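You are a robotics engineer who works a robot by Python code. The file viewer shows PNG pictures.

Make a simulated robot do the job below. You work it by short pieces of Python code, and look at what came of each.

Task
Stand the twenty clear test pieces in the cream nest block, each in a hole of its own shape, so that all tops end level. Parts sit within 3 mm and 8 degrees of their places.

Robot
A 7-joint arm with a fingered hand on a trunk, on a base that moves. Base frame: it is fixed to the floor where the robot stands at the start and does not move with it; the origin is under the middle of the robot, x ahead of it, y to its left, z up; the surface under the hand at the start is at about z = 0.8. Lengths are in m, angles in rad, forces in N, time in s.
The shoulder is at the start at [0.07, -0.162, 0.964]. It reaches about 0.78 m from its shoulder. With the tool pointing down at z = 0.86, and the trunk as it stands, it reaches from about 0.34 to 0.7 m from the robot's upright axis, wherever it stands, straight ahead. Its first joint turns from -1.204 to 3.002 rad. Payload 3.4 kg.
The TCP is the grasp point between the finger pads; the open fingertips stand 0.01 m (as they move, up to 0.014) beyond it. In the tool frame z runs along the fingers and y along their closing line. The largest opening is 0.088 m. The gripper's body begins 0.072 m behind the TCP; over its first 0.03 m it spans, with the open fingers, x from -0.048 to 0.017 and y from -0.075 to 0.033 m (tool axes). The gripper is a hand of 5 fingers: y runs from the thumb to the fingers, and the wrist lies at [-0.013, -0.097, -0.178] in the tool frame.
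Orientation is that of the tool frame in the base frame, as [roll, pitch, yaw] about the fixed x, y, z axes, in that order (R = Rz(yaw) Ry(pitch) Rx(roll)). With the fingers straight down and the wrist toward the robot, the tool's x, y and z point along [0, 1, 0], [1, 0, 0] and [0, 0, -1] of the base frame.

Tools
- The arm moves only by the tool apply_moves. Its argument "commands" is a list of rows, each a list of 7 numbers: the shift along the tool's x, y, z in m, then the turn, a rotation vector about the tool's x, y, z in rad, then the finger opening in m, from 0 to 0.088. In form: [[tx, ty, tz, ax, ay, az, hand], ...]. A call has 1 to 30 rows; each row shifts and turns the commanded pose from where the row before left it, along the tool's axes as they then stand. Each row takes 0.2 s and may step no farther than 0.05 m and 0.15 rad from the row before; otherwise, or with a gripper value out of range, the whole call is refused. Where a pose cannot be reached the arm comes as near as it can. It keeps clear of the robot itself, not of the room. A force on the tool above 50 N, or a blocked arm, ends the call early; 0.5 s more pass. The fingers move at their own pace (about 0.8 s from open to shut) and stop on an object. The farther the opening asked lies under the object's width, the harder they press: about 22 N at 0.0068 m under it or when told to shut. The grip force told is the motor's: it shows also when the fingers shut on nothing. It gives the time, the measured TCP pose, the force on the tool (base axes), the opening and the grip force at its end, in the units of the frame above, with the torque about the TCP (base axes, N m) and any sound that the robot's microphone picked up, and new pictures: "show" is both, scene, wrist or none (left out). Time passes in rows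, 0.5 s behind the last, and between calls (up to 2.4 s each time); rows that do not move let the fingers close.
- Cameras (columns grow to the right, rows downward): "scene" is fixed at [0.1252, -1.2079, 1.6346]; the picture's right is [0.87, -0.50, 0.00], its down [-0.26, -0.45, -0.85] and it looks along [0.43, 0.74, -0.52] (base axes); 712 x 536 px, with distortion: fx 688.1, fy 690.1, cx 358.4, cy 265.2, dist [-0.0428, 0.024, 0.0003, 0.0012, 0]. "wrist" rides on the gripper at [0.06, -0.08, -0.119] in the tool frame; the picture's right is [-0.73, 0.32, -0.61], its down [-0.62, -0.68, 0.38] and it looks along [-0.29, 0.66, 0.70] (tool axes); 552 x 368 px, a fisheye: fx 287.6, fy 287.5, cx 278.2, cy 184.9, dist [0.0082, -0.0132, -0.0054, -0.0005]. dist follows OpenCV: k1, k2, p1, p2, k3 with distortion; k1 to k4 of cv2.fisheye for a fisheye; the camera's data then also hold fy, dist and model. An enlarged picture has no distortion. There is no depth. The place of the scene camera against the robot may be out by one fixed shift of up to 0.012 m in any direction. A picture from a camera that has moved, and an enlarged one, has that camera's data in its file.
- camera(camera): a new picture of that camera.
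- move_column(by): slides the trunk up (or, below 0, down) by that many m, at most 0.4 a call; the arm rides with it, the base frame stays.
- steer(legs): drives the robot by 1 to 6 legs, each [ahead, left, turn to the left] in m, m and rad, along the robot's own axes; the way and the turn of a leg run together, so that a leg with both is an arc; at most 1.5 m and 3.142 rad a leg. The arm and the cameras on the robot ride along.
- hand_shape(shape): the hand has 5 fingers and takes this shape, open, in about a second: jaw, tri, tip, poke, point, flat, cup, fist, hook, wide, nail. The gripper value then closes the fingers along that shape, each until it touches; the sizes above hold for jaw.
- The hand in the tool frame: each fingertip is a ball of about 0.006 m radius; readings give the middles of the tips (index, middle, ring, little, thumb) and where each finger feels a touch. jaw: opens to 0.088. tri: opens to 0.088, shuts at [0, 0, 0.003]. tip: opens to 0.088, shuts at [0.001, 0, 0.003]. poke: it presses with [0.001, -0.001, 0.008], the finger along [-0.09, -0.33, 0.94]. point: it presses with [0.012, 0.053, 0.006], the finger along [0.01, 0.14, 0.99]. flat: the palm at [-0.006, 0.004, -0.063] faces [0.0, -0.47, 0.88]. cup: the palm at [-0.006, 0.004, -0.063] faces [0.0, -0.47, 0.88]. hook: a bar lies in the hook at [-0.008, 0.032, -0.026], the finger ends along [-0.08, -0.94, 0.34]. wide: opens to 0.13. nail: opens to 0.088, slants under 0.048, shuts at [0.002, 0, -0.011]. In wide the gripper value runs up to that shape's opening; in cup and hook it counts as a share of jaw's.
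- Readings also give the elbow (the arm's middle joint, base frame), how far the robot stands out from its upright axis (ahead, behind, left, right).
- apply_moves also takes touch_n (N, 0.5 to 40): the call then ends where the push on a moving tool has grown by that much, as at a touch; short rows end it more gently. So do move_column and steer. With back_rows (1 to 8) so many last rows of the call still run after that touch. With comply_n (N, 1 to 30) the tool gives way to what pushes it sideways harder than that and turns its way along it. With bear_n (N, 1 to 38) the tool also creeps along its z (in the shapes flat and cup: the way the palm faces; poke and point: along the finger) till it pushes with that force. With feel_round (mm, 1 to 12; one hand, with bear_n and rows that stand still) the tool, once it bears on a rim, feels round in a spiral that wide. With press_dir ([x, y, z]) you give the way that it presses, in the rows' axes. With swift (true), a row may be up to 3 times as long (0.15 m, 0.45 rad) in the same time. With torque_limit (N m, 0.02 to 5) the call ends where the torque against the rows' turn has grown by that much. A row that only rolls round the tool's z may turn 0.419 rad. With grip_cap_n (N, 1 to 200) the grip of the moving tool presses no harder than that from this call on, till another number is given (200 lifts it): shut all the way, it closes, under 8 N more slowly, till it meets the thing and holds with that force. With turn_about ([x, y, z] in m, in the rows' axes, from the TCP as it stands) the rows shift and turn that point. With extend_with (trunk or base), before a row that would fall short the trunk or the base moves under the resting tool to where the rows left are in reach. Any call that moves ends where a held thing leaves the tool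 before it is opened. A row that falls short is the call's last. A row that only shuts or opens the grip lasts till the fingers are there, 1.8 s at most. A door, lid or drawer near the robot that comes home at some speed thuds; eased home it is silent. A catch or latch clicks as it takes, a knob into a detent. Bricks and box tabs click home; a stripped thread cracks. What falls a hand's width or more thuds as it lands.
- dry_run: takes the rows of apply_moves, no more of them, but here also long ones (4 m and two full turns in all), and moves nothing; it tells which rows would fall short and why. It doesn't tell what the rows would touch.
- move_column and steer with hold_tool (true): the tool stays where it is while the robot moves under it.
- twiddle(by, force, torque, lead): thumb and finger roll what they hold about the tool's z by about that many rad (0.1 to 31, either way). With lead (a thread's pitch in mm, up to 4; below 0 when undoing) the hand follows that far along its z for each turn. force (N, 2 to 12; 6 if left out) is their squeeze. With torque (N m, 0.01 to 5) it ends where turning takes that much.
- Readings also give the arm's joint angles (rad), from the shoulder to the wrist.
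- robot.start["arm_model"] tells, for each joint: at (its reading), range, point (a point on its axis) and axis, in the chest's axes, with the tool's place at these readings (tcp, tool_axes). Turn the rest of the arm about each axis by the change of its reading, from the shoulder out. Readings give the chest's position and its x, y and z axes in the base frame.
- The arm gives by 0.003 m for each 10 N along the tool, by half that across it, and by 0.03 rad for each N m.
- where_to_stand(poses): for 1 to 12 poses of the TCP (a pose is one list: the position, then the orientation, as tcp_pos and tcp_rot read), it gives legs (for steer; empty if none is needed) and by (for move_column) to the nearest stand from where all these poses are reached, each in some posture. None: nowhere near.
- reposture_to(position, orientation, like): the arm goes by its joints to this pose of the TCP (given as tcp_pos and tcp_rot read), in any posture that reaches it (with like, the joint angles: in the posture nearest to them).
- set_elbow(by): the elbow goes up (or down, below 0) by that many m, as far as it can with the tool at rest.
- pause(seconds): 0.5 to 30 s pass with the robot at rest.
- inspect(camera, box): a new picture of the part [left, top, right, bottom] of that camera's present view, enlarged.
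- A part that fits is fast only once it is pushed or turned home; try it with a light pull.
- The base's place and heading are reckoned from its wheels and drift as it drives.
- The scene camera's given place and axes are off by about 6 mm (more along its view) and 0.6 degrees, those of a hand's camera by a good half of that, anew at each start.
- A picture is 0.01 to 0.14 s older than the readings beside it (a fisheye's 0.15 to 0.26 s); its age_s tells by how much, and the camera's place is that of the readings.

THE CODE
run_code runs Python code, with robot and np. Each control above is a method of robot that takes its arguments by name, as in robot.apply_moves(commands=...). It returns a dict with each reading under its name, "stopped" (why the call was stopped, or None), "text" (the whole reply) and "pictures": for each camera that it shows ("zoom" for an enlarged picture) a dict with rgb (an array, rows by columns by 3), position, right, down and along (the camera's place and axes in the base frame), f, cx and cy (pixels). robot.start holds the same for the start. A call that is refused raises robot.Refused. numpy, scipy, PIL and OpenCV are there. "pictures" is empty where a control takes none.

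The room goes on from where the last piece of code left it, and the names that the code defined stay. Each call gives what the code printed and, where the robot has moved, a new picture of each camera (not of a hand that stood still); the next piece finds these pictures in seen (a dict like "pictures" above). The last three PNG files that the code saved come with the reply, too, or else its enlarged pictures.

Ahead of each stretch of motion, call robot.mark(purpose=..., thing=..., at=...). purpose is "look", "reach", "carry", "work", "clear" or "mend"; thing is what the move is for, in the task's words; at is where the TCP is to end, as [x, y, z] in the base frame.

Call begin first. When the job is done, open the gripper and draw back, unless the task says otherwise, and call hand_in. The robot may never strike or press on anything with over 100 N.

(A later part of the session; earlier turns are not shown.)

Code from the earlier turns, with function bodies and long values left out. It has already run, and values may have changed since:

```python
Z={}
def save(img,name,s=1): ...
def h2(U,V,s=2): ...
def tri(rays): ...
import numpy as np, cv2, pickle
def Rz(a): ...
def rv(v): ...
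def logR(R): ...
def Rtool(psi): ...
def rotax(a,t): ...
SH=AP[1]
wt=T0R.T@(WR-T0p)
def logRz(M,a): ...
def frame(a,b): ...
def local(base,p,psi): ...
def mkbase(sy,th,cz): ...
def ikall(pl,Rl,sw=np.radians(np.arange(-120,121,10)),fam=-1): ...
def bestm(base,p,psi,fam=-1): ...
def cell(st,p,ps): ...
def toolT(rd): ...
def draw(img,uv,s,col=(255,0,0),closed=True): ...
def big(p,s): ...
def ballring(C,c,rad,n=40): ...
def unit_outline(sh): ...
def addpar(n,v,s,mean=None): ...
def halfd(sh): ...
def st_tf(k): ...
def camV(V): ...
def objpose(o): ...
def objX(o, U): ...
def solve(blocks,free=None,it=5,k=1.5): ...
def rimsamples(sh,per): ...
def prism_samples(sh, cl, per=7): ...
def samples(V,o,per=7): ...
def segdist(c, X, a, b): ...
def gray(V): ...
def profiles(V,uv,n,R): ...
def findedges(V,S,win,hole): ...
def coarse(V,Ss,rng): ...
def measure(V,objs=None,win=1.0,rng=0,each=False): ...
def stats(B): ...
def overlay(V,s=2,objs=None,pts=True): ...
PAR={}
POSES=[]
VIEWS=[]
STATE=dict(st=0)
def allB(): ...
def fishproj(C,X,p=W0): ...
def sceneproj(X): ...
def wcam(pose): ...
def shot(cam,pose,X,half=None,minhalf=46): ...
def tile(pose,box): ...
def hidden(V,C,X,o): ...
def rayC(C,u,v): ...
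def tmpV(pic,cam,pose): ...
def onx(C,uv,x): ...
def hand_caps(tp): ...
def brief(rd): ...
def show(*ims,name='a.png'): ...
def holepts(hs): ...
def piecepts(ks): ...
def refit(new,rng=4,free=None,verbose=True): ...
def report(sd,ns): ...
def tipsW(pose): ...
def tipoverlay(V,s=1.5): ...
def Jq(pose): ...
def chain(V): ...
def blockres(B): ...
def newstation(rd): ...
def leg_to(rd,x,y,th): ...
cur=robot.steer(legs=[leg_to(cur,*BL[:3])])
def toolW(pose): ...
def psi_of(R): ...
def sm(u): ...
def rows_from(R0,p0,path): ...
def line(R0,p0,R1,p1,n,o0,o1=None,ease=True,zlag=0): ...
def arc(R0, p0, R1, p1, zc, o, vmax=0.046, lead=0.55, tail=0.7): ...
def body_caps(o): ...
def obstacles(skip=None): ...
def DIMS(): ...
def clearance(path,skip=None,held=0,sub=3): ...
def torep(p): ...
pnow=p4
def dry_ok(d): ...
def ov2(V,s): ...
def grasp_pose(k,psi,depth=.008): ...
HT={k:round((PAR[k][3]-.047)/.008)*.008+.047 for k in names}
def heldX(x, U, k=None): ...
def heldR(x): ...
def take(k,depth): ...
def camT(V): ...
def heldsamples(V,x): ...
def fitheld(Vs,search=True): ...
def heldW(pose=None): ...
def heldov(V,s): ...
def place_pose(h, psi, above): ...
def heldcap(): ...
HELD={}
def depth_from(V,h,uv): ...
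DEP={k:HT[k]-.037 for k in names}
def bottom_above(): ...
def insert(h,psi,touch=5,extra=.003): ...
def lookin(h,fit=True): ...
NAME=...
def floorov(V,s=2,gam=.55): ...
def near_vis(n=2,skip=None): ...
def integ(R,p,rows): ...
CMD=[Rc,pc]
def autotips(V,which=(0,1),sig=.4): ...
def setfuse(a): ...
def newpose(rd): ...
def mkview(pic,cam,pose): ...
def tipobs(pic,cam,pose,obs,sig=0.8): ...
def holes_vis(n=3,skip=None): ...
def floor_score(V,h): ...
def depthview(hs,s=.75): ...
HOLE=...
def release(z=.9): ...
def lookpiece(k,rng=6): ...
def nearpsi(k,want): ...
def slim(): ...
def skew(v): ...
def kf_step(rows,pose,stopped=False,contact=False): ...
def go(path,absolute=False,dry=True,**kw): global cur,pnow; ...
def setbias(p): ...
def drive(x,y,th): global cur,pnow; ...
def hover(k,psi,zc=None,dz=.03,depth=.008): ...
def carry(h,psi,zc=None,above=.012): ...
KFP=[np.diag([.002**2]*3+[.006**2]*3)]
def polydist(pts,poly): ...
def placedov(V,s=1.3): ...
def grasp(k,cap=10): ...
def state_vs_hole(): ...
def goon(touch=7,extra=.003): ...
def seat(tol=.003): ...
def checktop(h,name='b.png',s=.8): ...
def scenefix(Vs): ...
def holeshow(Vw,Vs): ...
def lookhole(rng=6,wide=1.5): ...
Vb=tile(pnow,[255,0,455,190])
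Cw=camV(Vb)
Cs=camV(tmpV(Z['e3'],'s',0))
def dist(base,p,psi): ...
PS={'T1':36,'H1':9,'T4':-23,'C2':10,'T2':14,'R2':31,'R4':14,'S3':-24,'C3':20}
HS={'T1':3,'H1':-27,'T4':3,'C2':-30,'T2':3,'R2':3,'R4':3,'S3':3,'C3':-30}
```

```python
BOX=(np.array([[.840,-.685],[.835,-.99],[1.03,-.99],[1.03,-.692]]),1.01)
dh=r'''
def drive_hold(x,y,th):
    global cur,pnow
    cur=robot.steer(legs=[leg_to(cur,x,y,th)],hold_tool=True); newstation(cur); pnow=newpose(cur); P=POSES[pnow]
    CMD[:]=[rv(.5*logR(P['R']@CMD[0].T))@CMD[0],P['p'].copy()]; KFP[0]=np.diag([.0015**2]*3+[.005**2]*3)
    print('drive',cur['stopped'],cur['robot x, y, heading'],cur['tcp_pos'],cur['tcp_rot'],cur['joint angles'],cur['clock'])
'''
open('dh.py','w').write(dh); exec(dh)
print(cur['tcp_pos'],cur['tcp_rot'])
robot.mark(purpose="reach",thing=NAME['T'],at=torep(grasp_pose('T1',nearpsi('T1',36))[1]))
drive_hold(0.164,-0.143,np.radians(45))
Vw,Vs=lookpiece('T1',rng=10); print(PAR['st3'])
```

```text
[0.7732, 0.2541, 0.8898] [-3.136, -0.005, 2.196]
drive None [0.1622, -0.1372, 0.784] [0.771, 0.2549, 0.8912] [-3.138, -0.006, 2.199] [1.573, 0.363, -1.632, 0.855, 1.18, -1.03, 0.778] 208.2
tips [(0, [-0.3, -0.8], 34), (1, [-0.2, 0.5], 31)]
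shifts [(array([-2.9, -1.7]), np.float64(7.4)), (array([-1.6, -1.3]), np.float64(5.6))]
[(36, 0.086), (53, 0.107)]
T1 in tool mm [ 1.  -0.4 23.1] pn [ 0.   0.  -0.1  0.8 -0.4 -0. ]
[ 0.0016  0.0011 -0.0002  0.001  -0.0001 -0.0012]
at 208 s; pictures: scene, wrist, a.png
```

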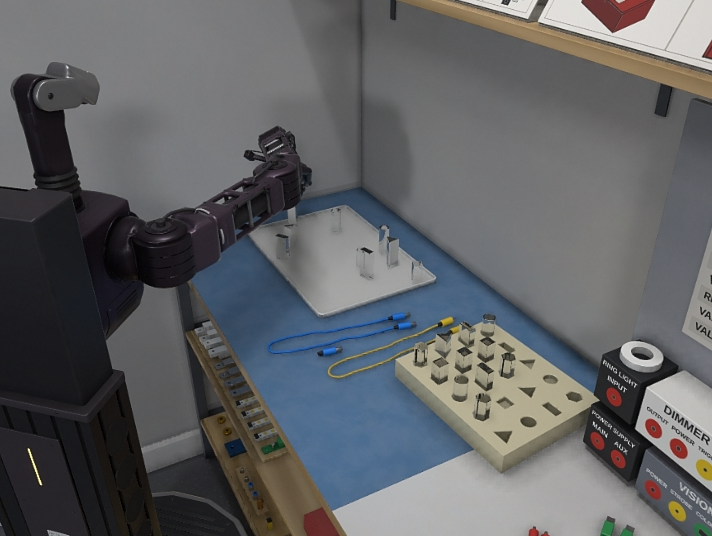

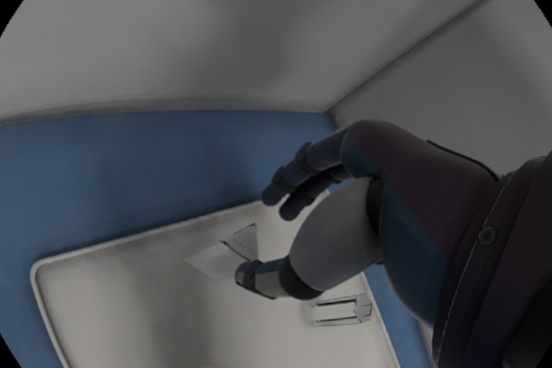

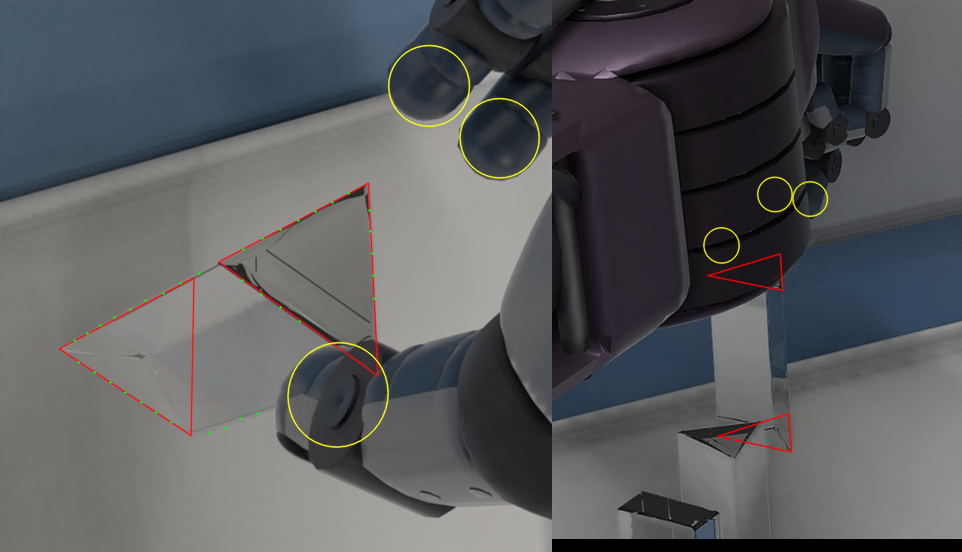

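```python
def drytest(wps):
    P=POSES[pnow]; Rs,ts=st_tf(P['st']); cp=[(Rs.T@Rtool(np.radians(ps)),Rs.T@(np.array(p)-ts),.02) for p,ps in wps]
    t=robot.dry_run(commands=rows_from(CMD[0],CMD[1],cp))['text']; print(t.split('fingertips')[0])
xy=objpose((3,2))[1]; xt=PAR['T1'][:2]
for ps in (3,10):
    drytest([([*xt,.955],36),([*((xt+xy)/2),.955],20),([*xy,.955],ps),([*xy,.91],ps),([*xy,.866],ps)])
xh=PAR['H1'][:2]; drytest([([*xh,.955],9),([*xh,.858],9)])
```

```text
every row is in reach

every row is in reach

every row is in reach
at 208 s; pictures: scene, wrist
```

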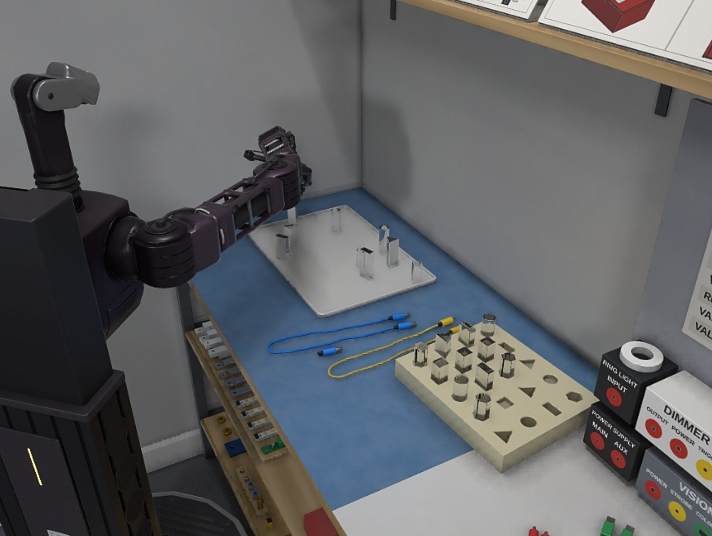

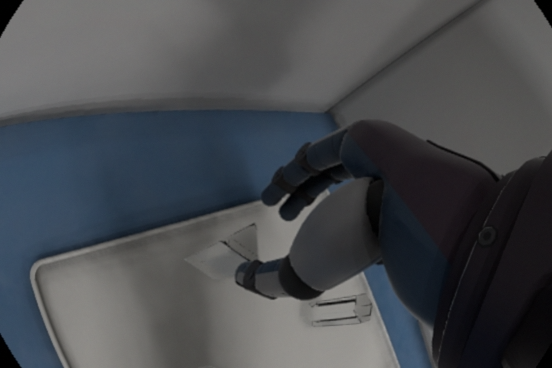

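```python
Vg=grasp('T1')
```

```text
t 211.2 n 9 stop  | err mm [ 0.6  0.5 -0.4] mrad [-0. -0.  1.] | F [0.9, -0.8, 0.1] open 0.0083 grip 9.7 q [ 1.52  0.35 -1.64  0.84  1.14 -0.98  0.8 ] z 1.079 elb 1.06
tips [[0.0082, 0.0091, 0.0038], [-0.0077, 0.0126, 0.0045], [-0.0001, -0.0136, 0.0024]] [[0.0048, 0.0067, 0.0046], [-0.0041, 0.0098, 0.0052], None, None, [-0.0003, -0.0092, 0.0032]]
held xy,top mm [-0.9 -0.1 -8.5] tilt,yaw deg [0.7 1.3 3.7] fit [(42, 0.03)]
at 211 s; pictures: scene, wrist, a.png
```

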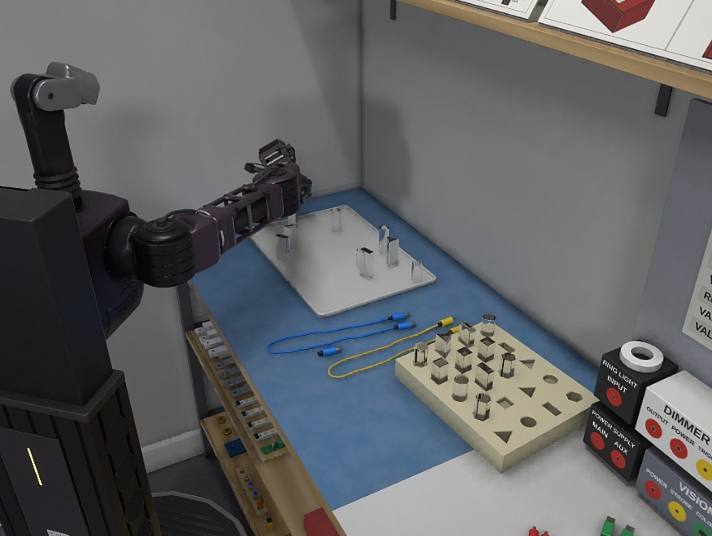

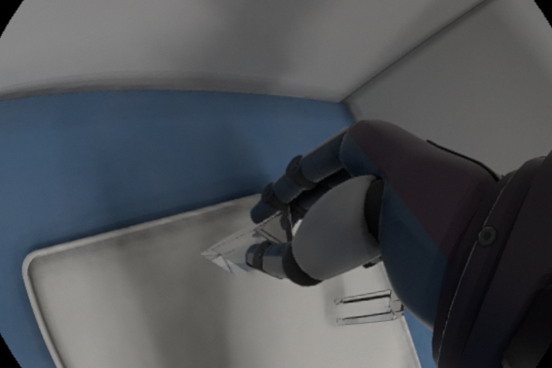

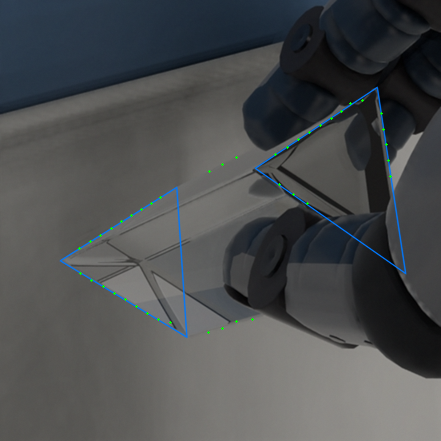

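```python
carry(HOLE['T1'],np.radians(3)); print([cur['fingertips'][i] for i in (0,1,4)],cur.get('touch')); Vw,Vs=lookhole(rng=8,wide=2)
```

```text
carry clearance (0.0105, 'S2') psi -0.7
t 217.6 n 29 stop  | err mm [0.2 0.2 0.9] mrad [ 1. -5.  2.] | F [0.3, 0.2, 0.6] open 0.0072 grip 10.3 q [ 1.83  1.92 -1.56  0.87  1.51 -1.06 -0.32] z 1.079 elb 1.06
[[0.0082, 0.0091, 0.0038], [-0.0074, 0.0108, 0.0034], [0.0001, -0.0121, 0.0034]] [[0.0049, 0.0075, 0.0046], [-0.0052, 0.0086, 0.005], None, None, [-0.0001, -0.0083, 0.0028]]
shifts [(array([-0.5,  1. ]), np.float64(7.8)), (array([-0.5,  0.7]), np.float64(9.3)), (array([-0.5,  0.5]), np.float64(8.8)), (array([-0.4,  0.3]), np.float64(13.0))]
[(60, 0.038), (36, 0.014), (32, 0.018), (32, 0.016)]
held xy,top mm [-1.   0.3 -8.7] tilt,yaw deg [0.8 1.9 1.4] fit [(44, 0.07)]
scene shift [-0.4 -0.8] q 3.0 t [-1.2  0.1  0. ] res 0.12
bottom mm [ 0.9  1.2 14.6] top mm [0.9 0.7]
at 218 s; pictures: scene, wrist, a.png
```

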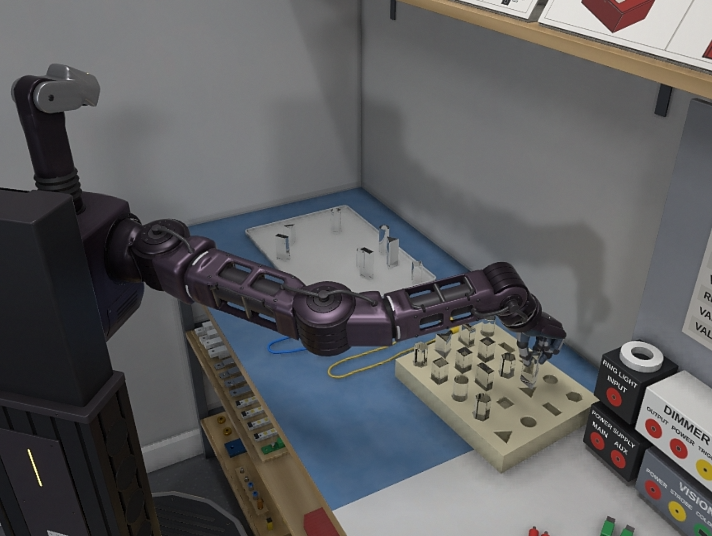

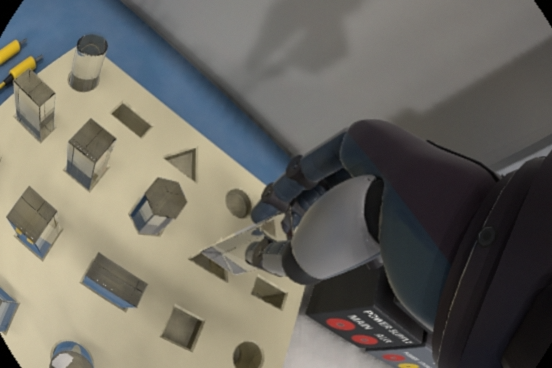

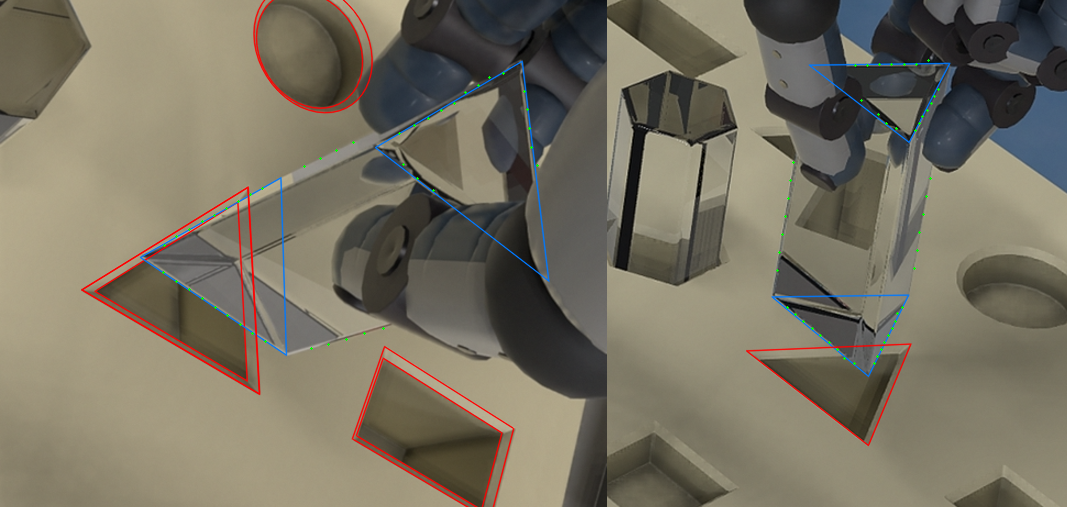

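```python
depthview([(4,2),(4,1),(3,3),(2,3),(3,1),(1,3)])
seat(); release()
hover('S3',nearpsi('S3',-24)); Vw,Vs=lookpiece('S3'); checktop((3,2))
```

```text
(4, 2) R {10: (25, 0.3), 18: (18, 0.4), 26: (12, 0.4), 34: (6, 3.7)}
(4, 1) C {10: (30, 0.4), 18: (26, 0.3), 26: (22, 0.3), 34: (16, 4.1)}
(3, 3) C {10: (27, 6.7), 18: (24, 0.7), 26: (17, 0.7), 34: (6, 2.0)}
(2, 3) T {10: (24, 8.3), 18: (16, 0.6), 26: (10, 0.7), 34: (2, 1.2)}
(3, 1) S {10: (28, 4.7), 18: (26, 1.7), 26: (24, 0.7), 34: (22, 0.5)}
(1, 3) R {10: (23, 0.4), 18: (16, 0.4), 26: None, 34: None}
correction mm [ -0.9  -0.8 -10.6] deg [-0.5  0.1  2.2]
clearance (0.0293, 'H4')
t 220.0 n 9 stop  | err mm [-0.3 -1.2  1.7] mrad [ 4. -0. -9.] | F [1.6, 0.1, 5.4] open 0.0071 grip 9.7 q [ 1.92  1.93 -1.76  0.84  1.6  -0.96 -0.4 ] z 1.079 elb 1.05
bottom mm -27.3 wanted -26.0
release clearance (0.0341, 'H4')
t 222.8 n 3 stop  | err mm [-0.3 -0.9 -2.9] mrad [1. 1. 0.] | F [-0.1, -0.1, -0.3] open 0.0308 grip 0.1 q [ 1.85  1.92 -1.61  0.85  1.56 -1.04 -0.38] z 1.079 elb 1.06
clearance path (0.0159, 'S3') grasp (0.0405, 'R4')
t 226.2 n 15 stop  | err mm [-0.9  1.5 -2. ] mrad [ 1. -0.  0.] | F [0.3, 0.9, -0.4] open 0.0339 grip 0.0 q [ 1.74  1.16 -1.93  1.35  1.02 -1.31  1.54] z 1.082 elb 1.10
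tips [(0, [0.0, -0.1], 34), (1, [0.1, 0.5], 32)]
shifts [(array([-2.5,  1. ]), np.float64(4.2)), (array([-1.1,  0.6]), np.float64(5.3))]
[(42, 0.09), (54, 0.057)]
S3 in tool mm [-0.1  0.9 23.2] pn [ 0.3 -0.6  1.9 -0.5  0.4  0.4]
at 226 s; pictures: scene, wrist, a.png, b.png
```

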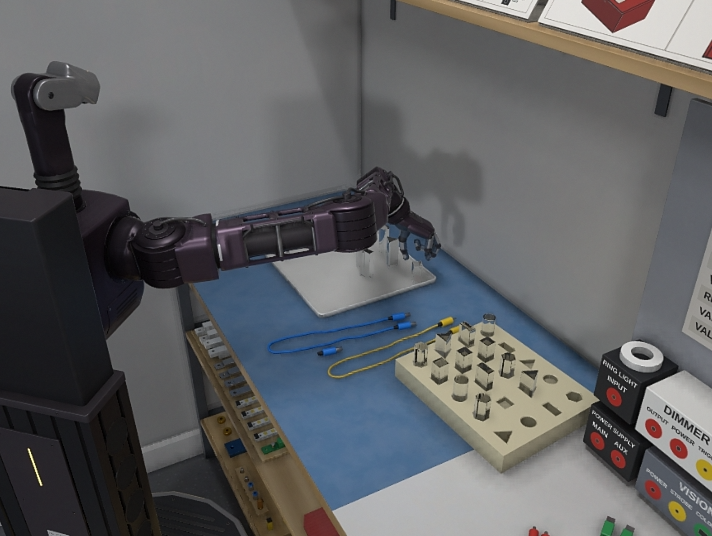

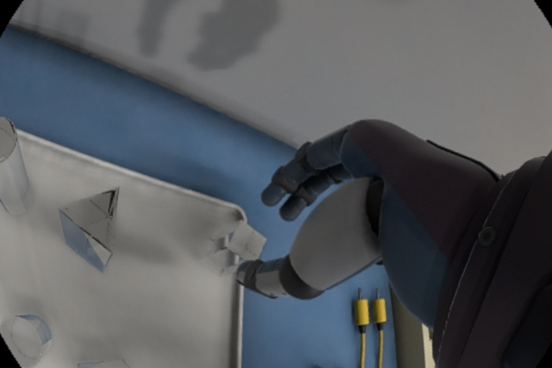

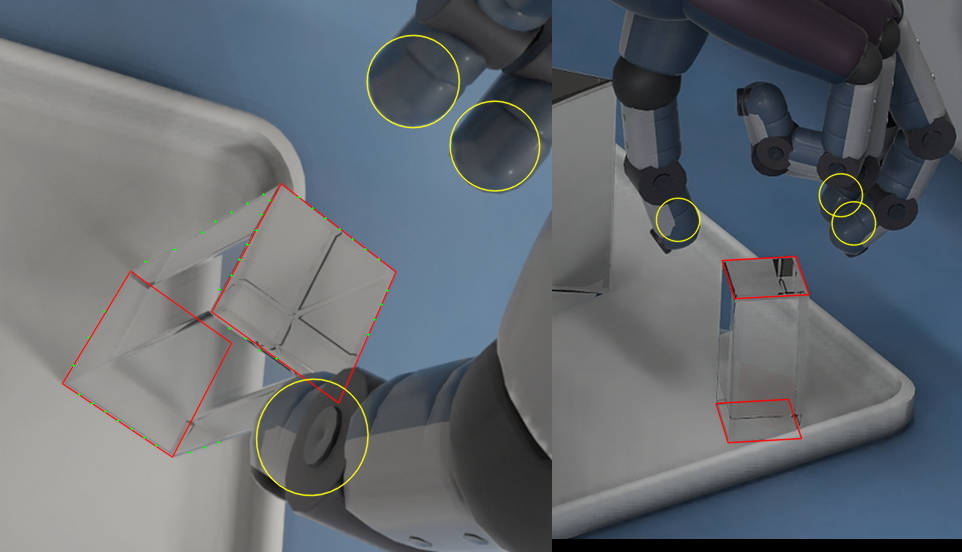

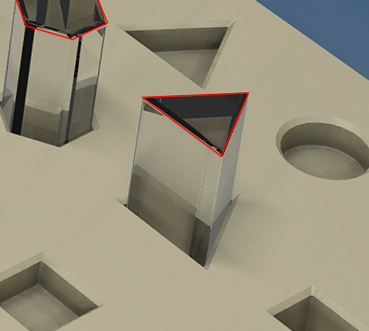

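```python
Vg=grasp('S3'); carry(HOLE['S3'],np.radians(3)); Vw,Vs=lookhole()
```

```text
t 228.9 n 6 stop  | err mm [ 0.1 -0.9 -0.4] mrad [ 1. -2. -1.] | F [0.5, -0.7, 0.6] open 0.0158 grip 9.4 q [ 1.66  1.15 -1.93  1.34  1.   -1.25  1.58] z 1.082 elb 1.09
tips [[0.0079, 0.0142, 0.0039], [-0.0074, 0.0149, 0.0033], [-0.0001, -0.0145, 0.0016]] [[0.0083, 0.011, 0.0041], [-0.0075, 0.0109, 0.0033], None, None, [0.0006, -0.0102, 0.0024]]
held xy,top mm [ 0.5  1.  -9.2] tilt,yaw deg [ 2.7 -0.3  0.2] fit [(56, 0.07)]
carry clearance (0.0107, 'R1') psi 2.8
t 233.2 n 18 stop  | err mm [-0.8 -1.3  1.3] mrad [ 5. -0. -1.] | F [-0.2, -0.5, -0.2] open 0.0154 grip 9.8 q [ 1.92  2.16 -1.58  1.15  1.49 -1.09 -0.34] z 1.079 elb 1.03
shifts [(array([0.9, 1.6]), np.float64(7.9)), (array([1.2, 0.8]), np.float64(9.1)), (array([0.6, 0.6]), np.float64(7.7)), (array([0.7, 0.7]), np.float64(9.5))]
[(28, 0.059), (26, 0.037), (34, 0.013), (18, 0.012)]
held xy,top mm [ 0.1  1.3 -7.6] tilt,yaw deg [ 1.  -0.8 -0.1] fit [(54, 0.13)]
scene shift [-1.6 -1.6] q 3.0 t [-2.9 -0.1 -0. ] res 0.24
bottom mm [-0.5  0.6 13.8] top mm [-2.   0.7]
at 233 s; pictures: scene, wrist, a.png
```

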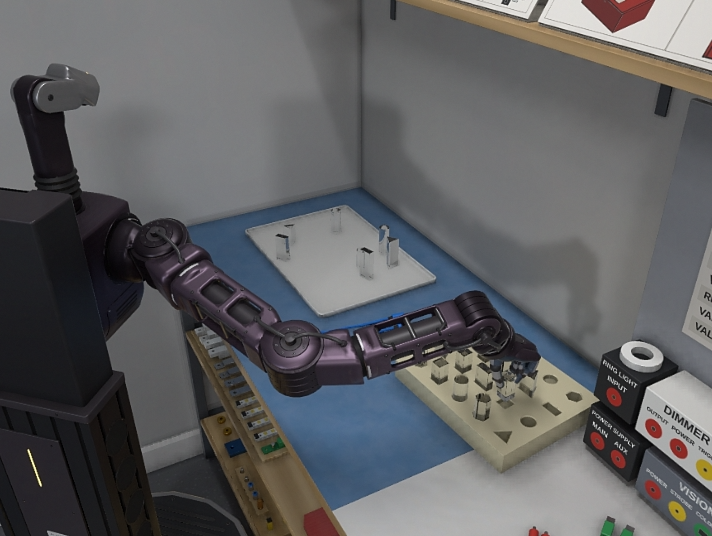

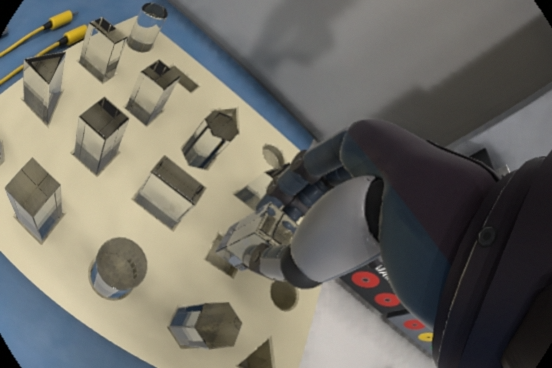

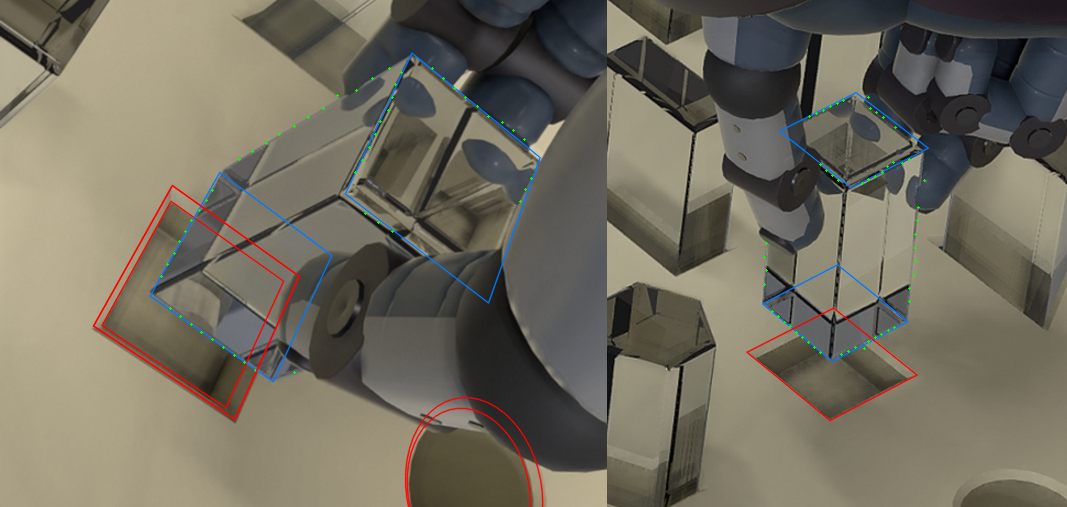

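```python
seat(); release()
hover('R2',nearpsi('R2',31)); Vw,Vs=lookpiece('R2'); checktop((3,1))
```

```text
correction mm [ 1.8 -0.7 -9.7] deg [0.1 1.8 0.7]
clearance (0.0191, 'T1')
t 234.7 n 6 stop  | err mm [ 0.7 -1.5  0.4] mrad [-0. -8.  2.] | F [0.7, -0.6, 6.5] open 0.0157 grip 10.6 q [ 1.96  2.14 -1.66  1.09  1.52 -1.06 -0.39] z 1.080 elb 1.02
bottom mm -12.5 wanted -10.0
release clearance (0.0079, 'T1')
t 237.2 n 3 stop  | err mm [ 0.3 -0.5 -2.7] mrad [-0.  2. -0.] | F [-0.3, 0.2, -0.2] open 0.0290 grip 0.1 q [ 1.9   2.13 -1.56  1.1   1.51 -1.13 -0.36] z 1.079 elb 1.03
clearance path (0.0163, 'R2') grasp (0.0323, 'T2')
t 242.1 n 22 stop  | err mm [1.  1.6 0.4] mrad [ 0.  5. -3.] | F [-1.2, 1.5, 0.0] open 0.0279 grip 0.0 q [ 1.81  0.84 -1.94  1.93  1.   -1.22  1.49] z 1.082 elb 1.13
tips [(0, [0.1, 0.5], 34), (1, [-1.0, -0.2], 31)]
shifts [(array([-0.8, -0.3]), np.float64(4.4)), (array([-1.2,  0.1]), np.float64(5.5))]
[(56, 0.1), (44, 0.057)]
R2 in tool mm [-0.1 -0.2 25.1] pn [-0.5 -0.8  1.8 -1.   0.2  0.6]
at 242 s; pictures: scene, wrist, a.png, b.png
```

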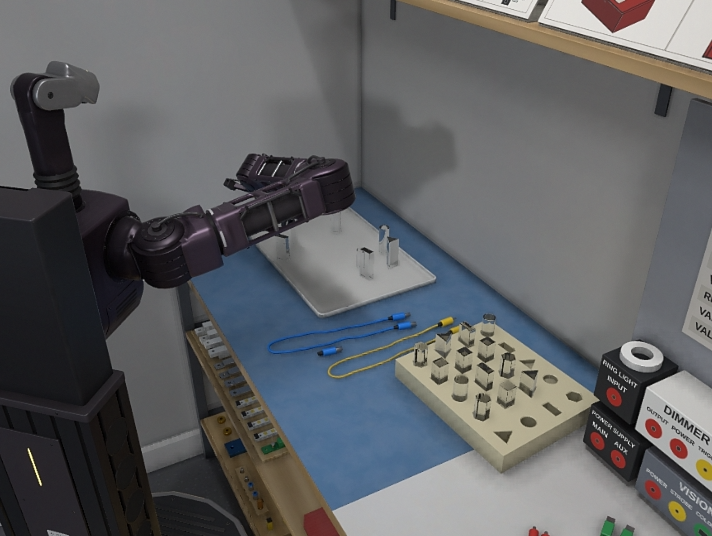

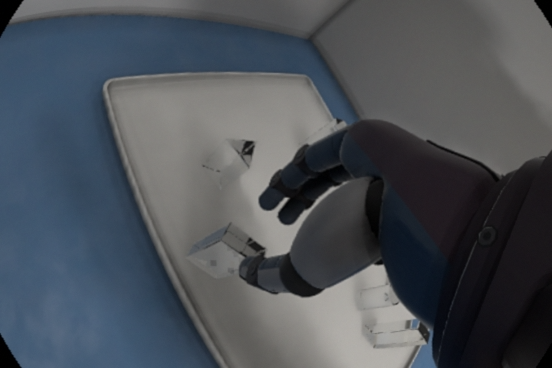

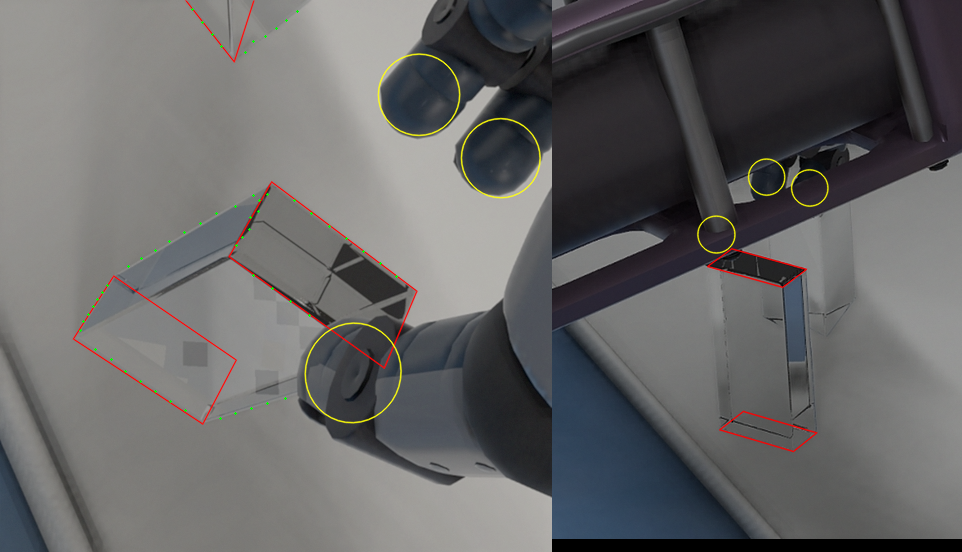

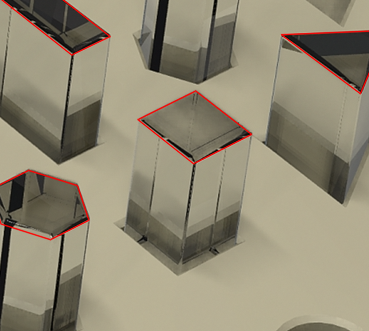

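```python
Vg=grasp('R2'); carry(HOLE['R2'],np.radians(3)); Vw,Vs=lookhole(wide=1.8)
```

```text
t 244.7 n 6 stop  | err mm [-0.1  0.3 -2.8] mrad [5. 2. 0.] | F [0.8, 0.0, -0.1] open 0.0073 grip 10.0 q [ 1.76  0.83 -1.99  1.93  0.92 -1.18  1.55] z 1.079 elb 1.11
tips [[0.0084, 0.0085, 0.0045], [-0.0061, 0.0109, 0.0034], [0.0008, -0.0105, 0.0027]] [[0.0076, 0.0062, 0.0042], [-0.0069, 0.0073, 0.0027], None, None, [0.0002, -0.0069, 0.0027]]
held xy,top mm [ -1.2   0.2 -10.9] tilt,yaw deg [ 1.  -0.4  4.4] fit [(53, 0.19)]
carry clearance (0.0111, 'C1') psi -1.4
t 250.6 n 23 stop  | err mm [1.7 0.6 0.7] mrad [3. 1. 5.] | F [0.4, -0.2, -0.7] open 0.0074 grip 10.2 q [ 1.82  1.82 -1.69  1.11  1.4  -1.    0.11] z 1.077 elb 1.06
shifts [(array([ 1. , -0.5]), np.float64(5.5)), (array([ 1. , -1.2]), np.float64(6.2)), (array([ 1. , -0.8]), np.float64(6.2)), (array([ 0.8, -1.1]), np.float64(7.0))]
[(33, 0.041), (73, 0.034), (36, 0.073), (59, 0.017)]
held xy,top mm [ -0.4  -0.4 -10.9] tilt,yaw deg [ 0.7 -1.6  1. ] fit [(55, 0.06)]
scene shift [-0.2 -0.6] q 3.2 t [-0.8  0.1  0. ] res 0.16
bottom mm [-0.4  1.3 12.9] top mm [-0.6  2.7]
at 251 s; pictures: scene, wrist, a.png
```

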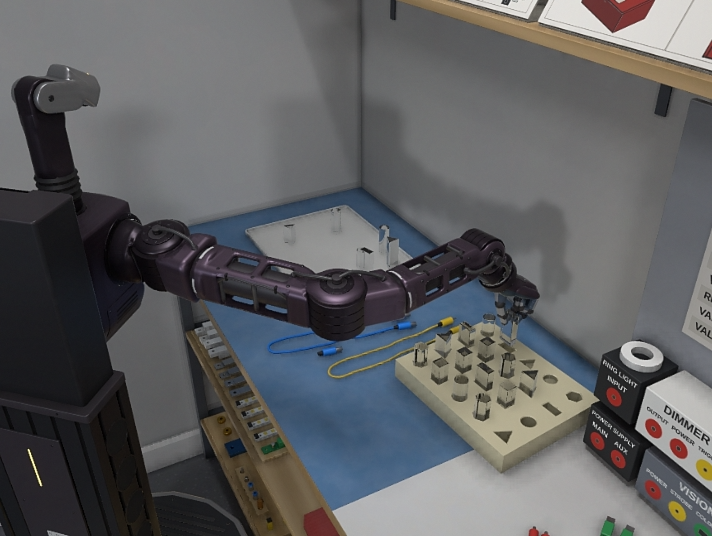

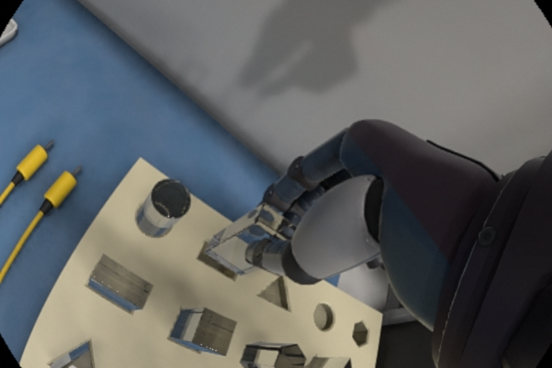

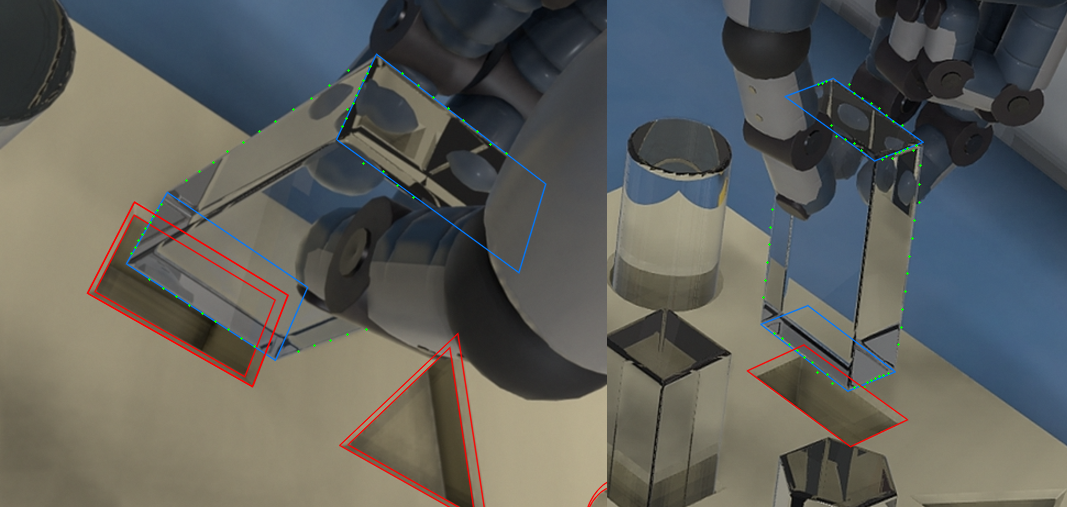

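```python
seat(tol=.0035); release()
hover('T4',nearpsi('T4',-23)); Vw,Vs=lookpiece('T4'); checktop((1,3))
```

```text
correction mm [ 0.6 -2.4 -8.8] deg [1.2 0.2 3.2]
clearance (0.0195, 'S2')
t 252.8 n 9 stop  | err mm [-0.2 -0.3  2.4] mrad [  2.  -5. -11.] | F [1.7, 0.0, 5.9] open 0.0084 grip 9.9 q [ 1.88  1.81 -1.88  1.04  1.54 -0.87 -0.  ] z 1.077 elb 1.05
bottom mm -26.6 wanted -26.0
release clearance (0.0158, 'S2')
t 255.3 n 3 stop  | err mm [ 0.2 -1.1 -2.6] mrad [0. 6. 2.] | F [-0.9, 0.3, -0.4] open 0.0249 grip 0.0 q [ 1.87  1.81 -1.74  1.05  1.48 -0.98 -0.  ] z 1.078 elb 1.06
clearance path (0.0143, 'T4') grasp (0.0294, 'C3')
t 259.2 n 14 stop  | err mm [-0.8  0.5 -0.6] mrad [3. 2. 2.] | F [0.8, 0.4, 0.6] open 0.0354 grip 0.1 q [ 1.84  0.92 -2.07  1.27  1.15 -1.34  1.62] z 1.082 elb 1.13
tips [(0, [0.3, -0.5], 34), (1, [-0.4, 1.0], 27)]
shifts [(array([1.3, 0.3]), np.float64(5.1)), (array([1.6, 0.2]), np.float64(3.9)), (array([1.2, 0.3]), np.float64(6.5))]
[(59, 0.107), (66, 0.137), (83, 0.102)]
T4 in tool mm [-1.3  0.6 20.2] pn [ 0.2  1.1 -0.8 -0.1  0.1  1. ]
at 259 s; pictures: scene, wrist, a.png, b.png
```

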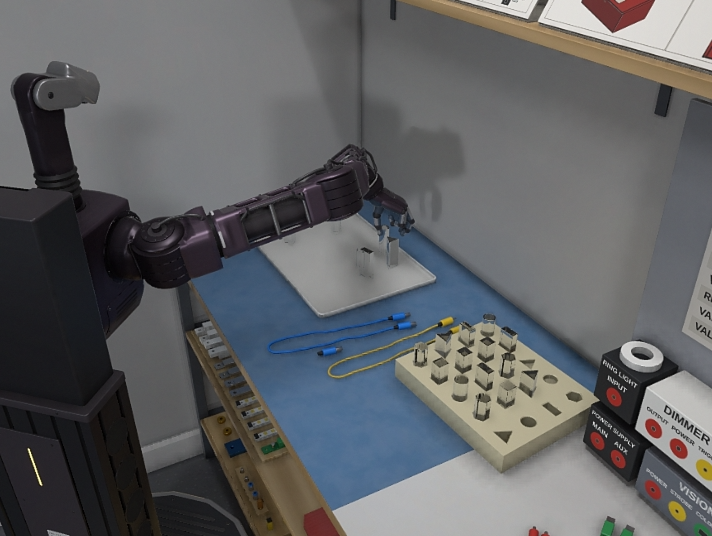

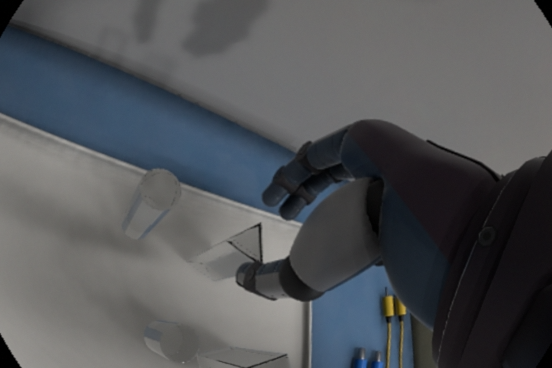

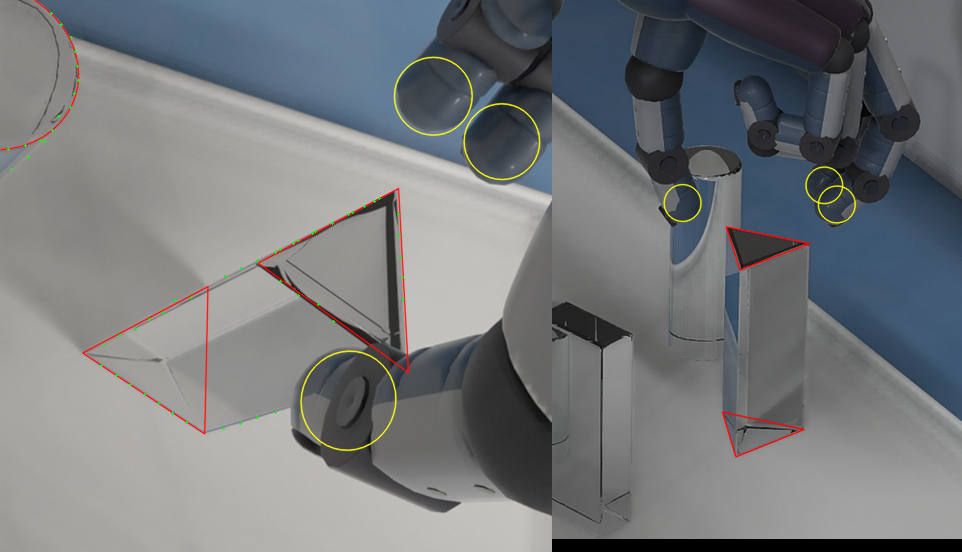

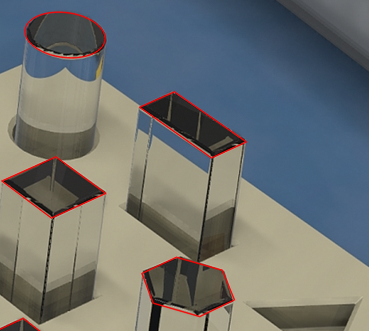

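```python
Vg=grasp('T4'); assert np.abs(np.degrees(HELD['x'][3:])).max()<9
carry(HOLE['T4'],np.radians(3)); print([cur['fingertips'][i] for i in (0,1,4)],cur.get('touch')); Vw,Vs=lookhole(wide=2)
```

```text
t 262.2 n 9 stop  | err mm [ 0.1 -0.1  0.1] mrad [-2. -3. -5.] | F [-0.8, 0.3, -0.9] open 0.0147 grip 6.5 q [ 1.78  0.92 -2.07  1.26  1.12 -1.3   1.67] z 1.082 elb 1.11
tips [[0.0071, 0.0145, 0.0033], [-0.0075, 0.0071, 0.0033], [0.0008, -0.0133, 0.0028]] [[0.0041, 0.0129, 0.0035], [-0.0034, 0.0066, 0.0028], None, None, [-0.0004, -0.0077, 0.002]]
held xy,top mm [ 1.9  0.3 -8.6] tilt,yaw deg [ 3.1  1.1 -3.6] fit [(46, 0.05)]
carry clearance (0.011, 'S1') psi 6.6
DRY RUN: would fall short: row 9, 10, 11, 12, 13, 14, 15, 16, 17, 18, 19, 20 (row 9: joint 3, 6 at its end (1 is at the shoulder); short by 0.022 m and 0.017 rad; another posture of the arm reaches the last pose; with extend_with the robot looks for a place from which the rows are in reach)
fingertips at the last pose, as now bent (base frame): [[0.73, -0.622, 0.913], [0.725, -0.638, 0.913], [0.709, -0.652, 0.964], [0.709, -0.661, 0.97], [0.703, -0.631, 0.912]]
Traceback (most recent call last):
  File "code83", line 3, in <module>
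    carry(HOLE['T4'],np.radians(3)); print([cur['fingertips'][i] for i in (0,1,4)],cur.get('touch')); Vw,Vs=lookhole(wide=2)
    ~~~~~^^^^^^^^^^^^^^^^^^^^^^^^^^
RuntimeError: dry run
at 262 s; pictures: scene, wrist, a.png
```

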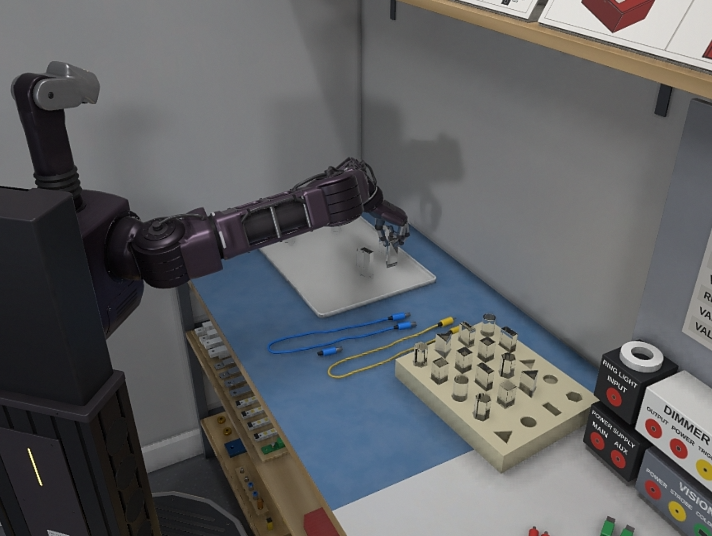

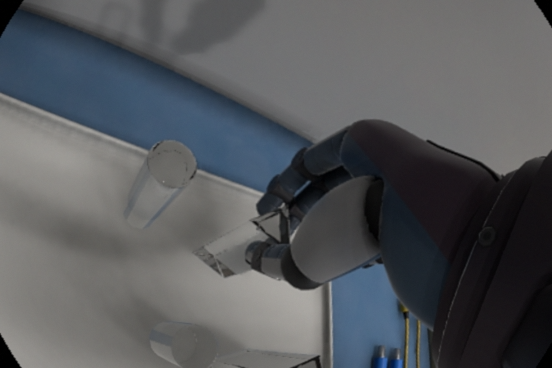

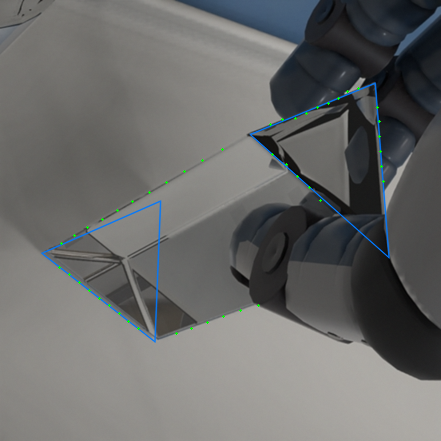

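```python
def to_cmd(path):
    P=POSES[pnow]; Rs,ts=st_tf(P['st']); return rows_from(CMD[0],CMD[1],[(Rs.T@R,Rs.T@(p-ts),o) for R,p,o in path])
def bend(path,R0,p0,fast=1.,bow=0.,swing=0.):
    R1,p1,_=path[-1]; d=(p1-p0)[:2]; L=np.linalg.norm(d); nrm=np.array([-d[1],d[0],0])/L; nrm*=np.sign(nrm[0]); w=logR(R1@R0.T); out=[]
    for R,p,o in path:
        u=np.clip((p-p0)[:2]@d/L**2,0,1); s=np.sin(np.pi*u); ur=1-(1-u)**fast
        out.append((Rz(swing*s)@rv(w*ur)@R0,p+nrm*bow*s,o))
    return out
k='T4'; R0,p0=toolW(pnow); R1,p1=place_pose(HOLE[k],np.radians(3),.012); L=HT[k]+HELD['x'][2]
base_path=arc(R0,p0,R1,p1,.879+.018+L,0.,lead=.7,tail=.45,vmax=.042)
for kw in (dict(fast=2),dict(fast=2,bow=.04),dict(fast=1.5,swing=.3),dict(fast=1.5,swing=.3,bow=.04),dict(bow=.06),dict(fast=3)):
    pa=bend(base_path,R0,p0,**kw); rows=to_cmd(pa); a=np.array(rows)
    print(kw,len(rows),np.linalg.norm(a[:,:3],axis=1).max().round(3),np.linalg.norm(a[:,3:6],axis=1).max().round(3),clearance(pa,held=L),robot.dry_run(commands=rows)['text'].split('fingertips')[0][:170])
save(np.zeros((8,8,3)),'a.png')
```

```text
{'fast': 2} 24 0.041 0.059 (0.0111, 'S1') would fall short: row 10, 11, 12, 13, 14, 15, 16, 17, 18, 19, 20, 21 (row 10: joint 3, 6 at its end (1 is at the shoulder); short by 0.039 m and 0.052 rad; another postur
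{'fast': 2, 'bow': 0.04} 24 0.041 0.059 (0.0111, 'R3') every row is in reach

{'fast': 1.5, 'swing': 0.3} 24 0.041 0.103 (0.0111, 'S1') every row is in reach

{'fast': 1.5, 'swing': 0.3, 'bow': 0.04} 24 0.041 0.103 (0.011, 'R1') every row is in reach

{'bow': 0.06} 24 0.042 0.036 (0.011, 'S2') every row is in reach

{'fast': 3} 24 0.041 0.075 (0.0111, 'S1') every row is in reach
at 262 s; pictures: scene, wrist, a.png
```

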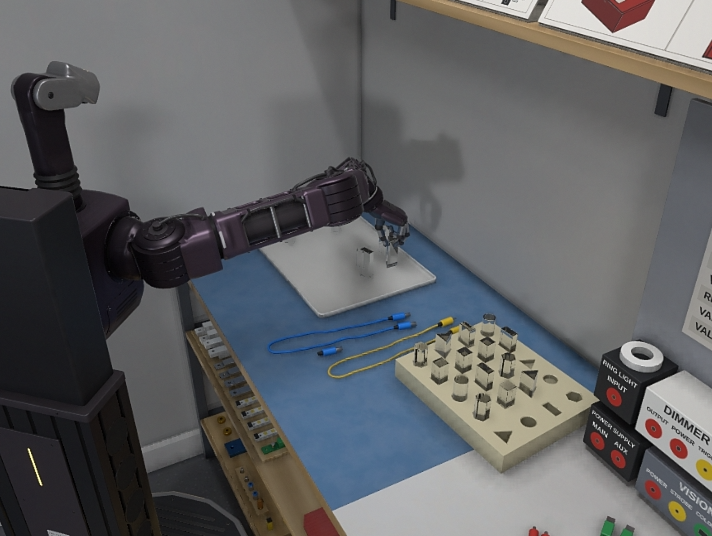

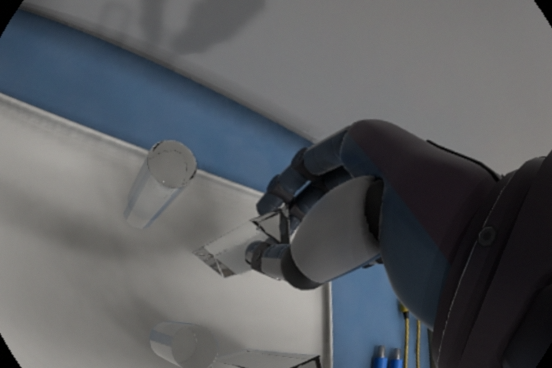

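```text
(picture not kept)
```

```python
c2=r'''
def carry(h,psi,zc=None,above=.012,**kw):
    k=HELD['k']; R0,p0=toolW(pnow); R1,p1=place_pose(h,psi,above); L=HT[k]+HELD['x'][2]
    zc=zc or max(p0[2],.879+.018+L); path=arc(R0,p0,R1,p1,zc,0.,lead=.7,tail=.45,vmax=.044 if kw else .046)
    if kw: path=bend(path,R0,p0,**kw)
    c=clearance(path,held=L); print('carry clearance',c,'psi',round(np.degrees(psi_of(R1)),1))
    assert c[0]>.005
    setbias(p1); robot.mark(purpose="carry",thing=NAME[k[0]],at=torep(p1-[0,0,above+DEP[k]])); go(path,absolute=True); STATE['hole']=(h,psi)
'''
open('c2.py','w').write(c2); exec(c2)
carry(HOLE['T4'],np.radians(3),fast=3,bow=.045,swing=.1); print([cur['fingertips'][i] for i in (0,1,4)],cur.get('touch')); Vw,Vs=lookhole(wide=2)
```

```text
carry clearance (0.0111, 'R1') psi 6.6
t 267.3 n 23 stop  | err mm [-1.5 -2.4  0.6] mrad [ 4.  0. -1.] | F [0.5, 0.9, -0.9] open 0.0122 grip 6.7 q [ 1.79  2.23 -1.44  0.99  1.69 -1.17 -0.66] z 1.084 elb 1.05
[[0.0077, 0.014, 0.0033], [-0.0082, 0.0082, 0.0034], [0.0005, -0.0133, 0.0018]] [[0.0041, 0.0122, 0.0028], [-0.0046, 0.0069, 0.0035], None, None, [-0.0001, -0.0092, 0.002]]
shifts [(array([0.8, 1.5]), np.float64(5.8)), (array([0.7, 1.4]), np.float64(7.5)), (array([0.9, 1.7]), np.float64(7.6)), (array([0.9, 1.7]), np.float64(7.1))]
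[(25, 0.042), (37, 0.033), (65, 0.015), (47, 0.019)]
held xy,top mm [ 2.1 -0.3 -8.6] tilt,yaw deg [ 2.6  2.6 -2.2] fit [(45, 0.05)]
scene shift [0.3 0.3] q 3.1 t [ 0.7 -0.  -0. ] res 0.2
bottom mm [-1.2  1.1 12.4] top mm [-1.7 -1.2]
at 267 s; pictures: scene, wrist, a.png
```

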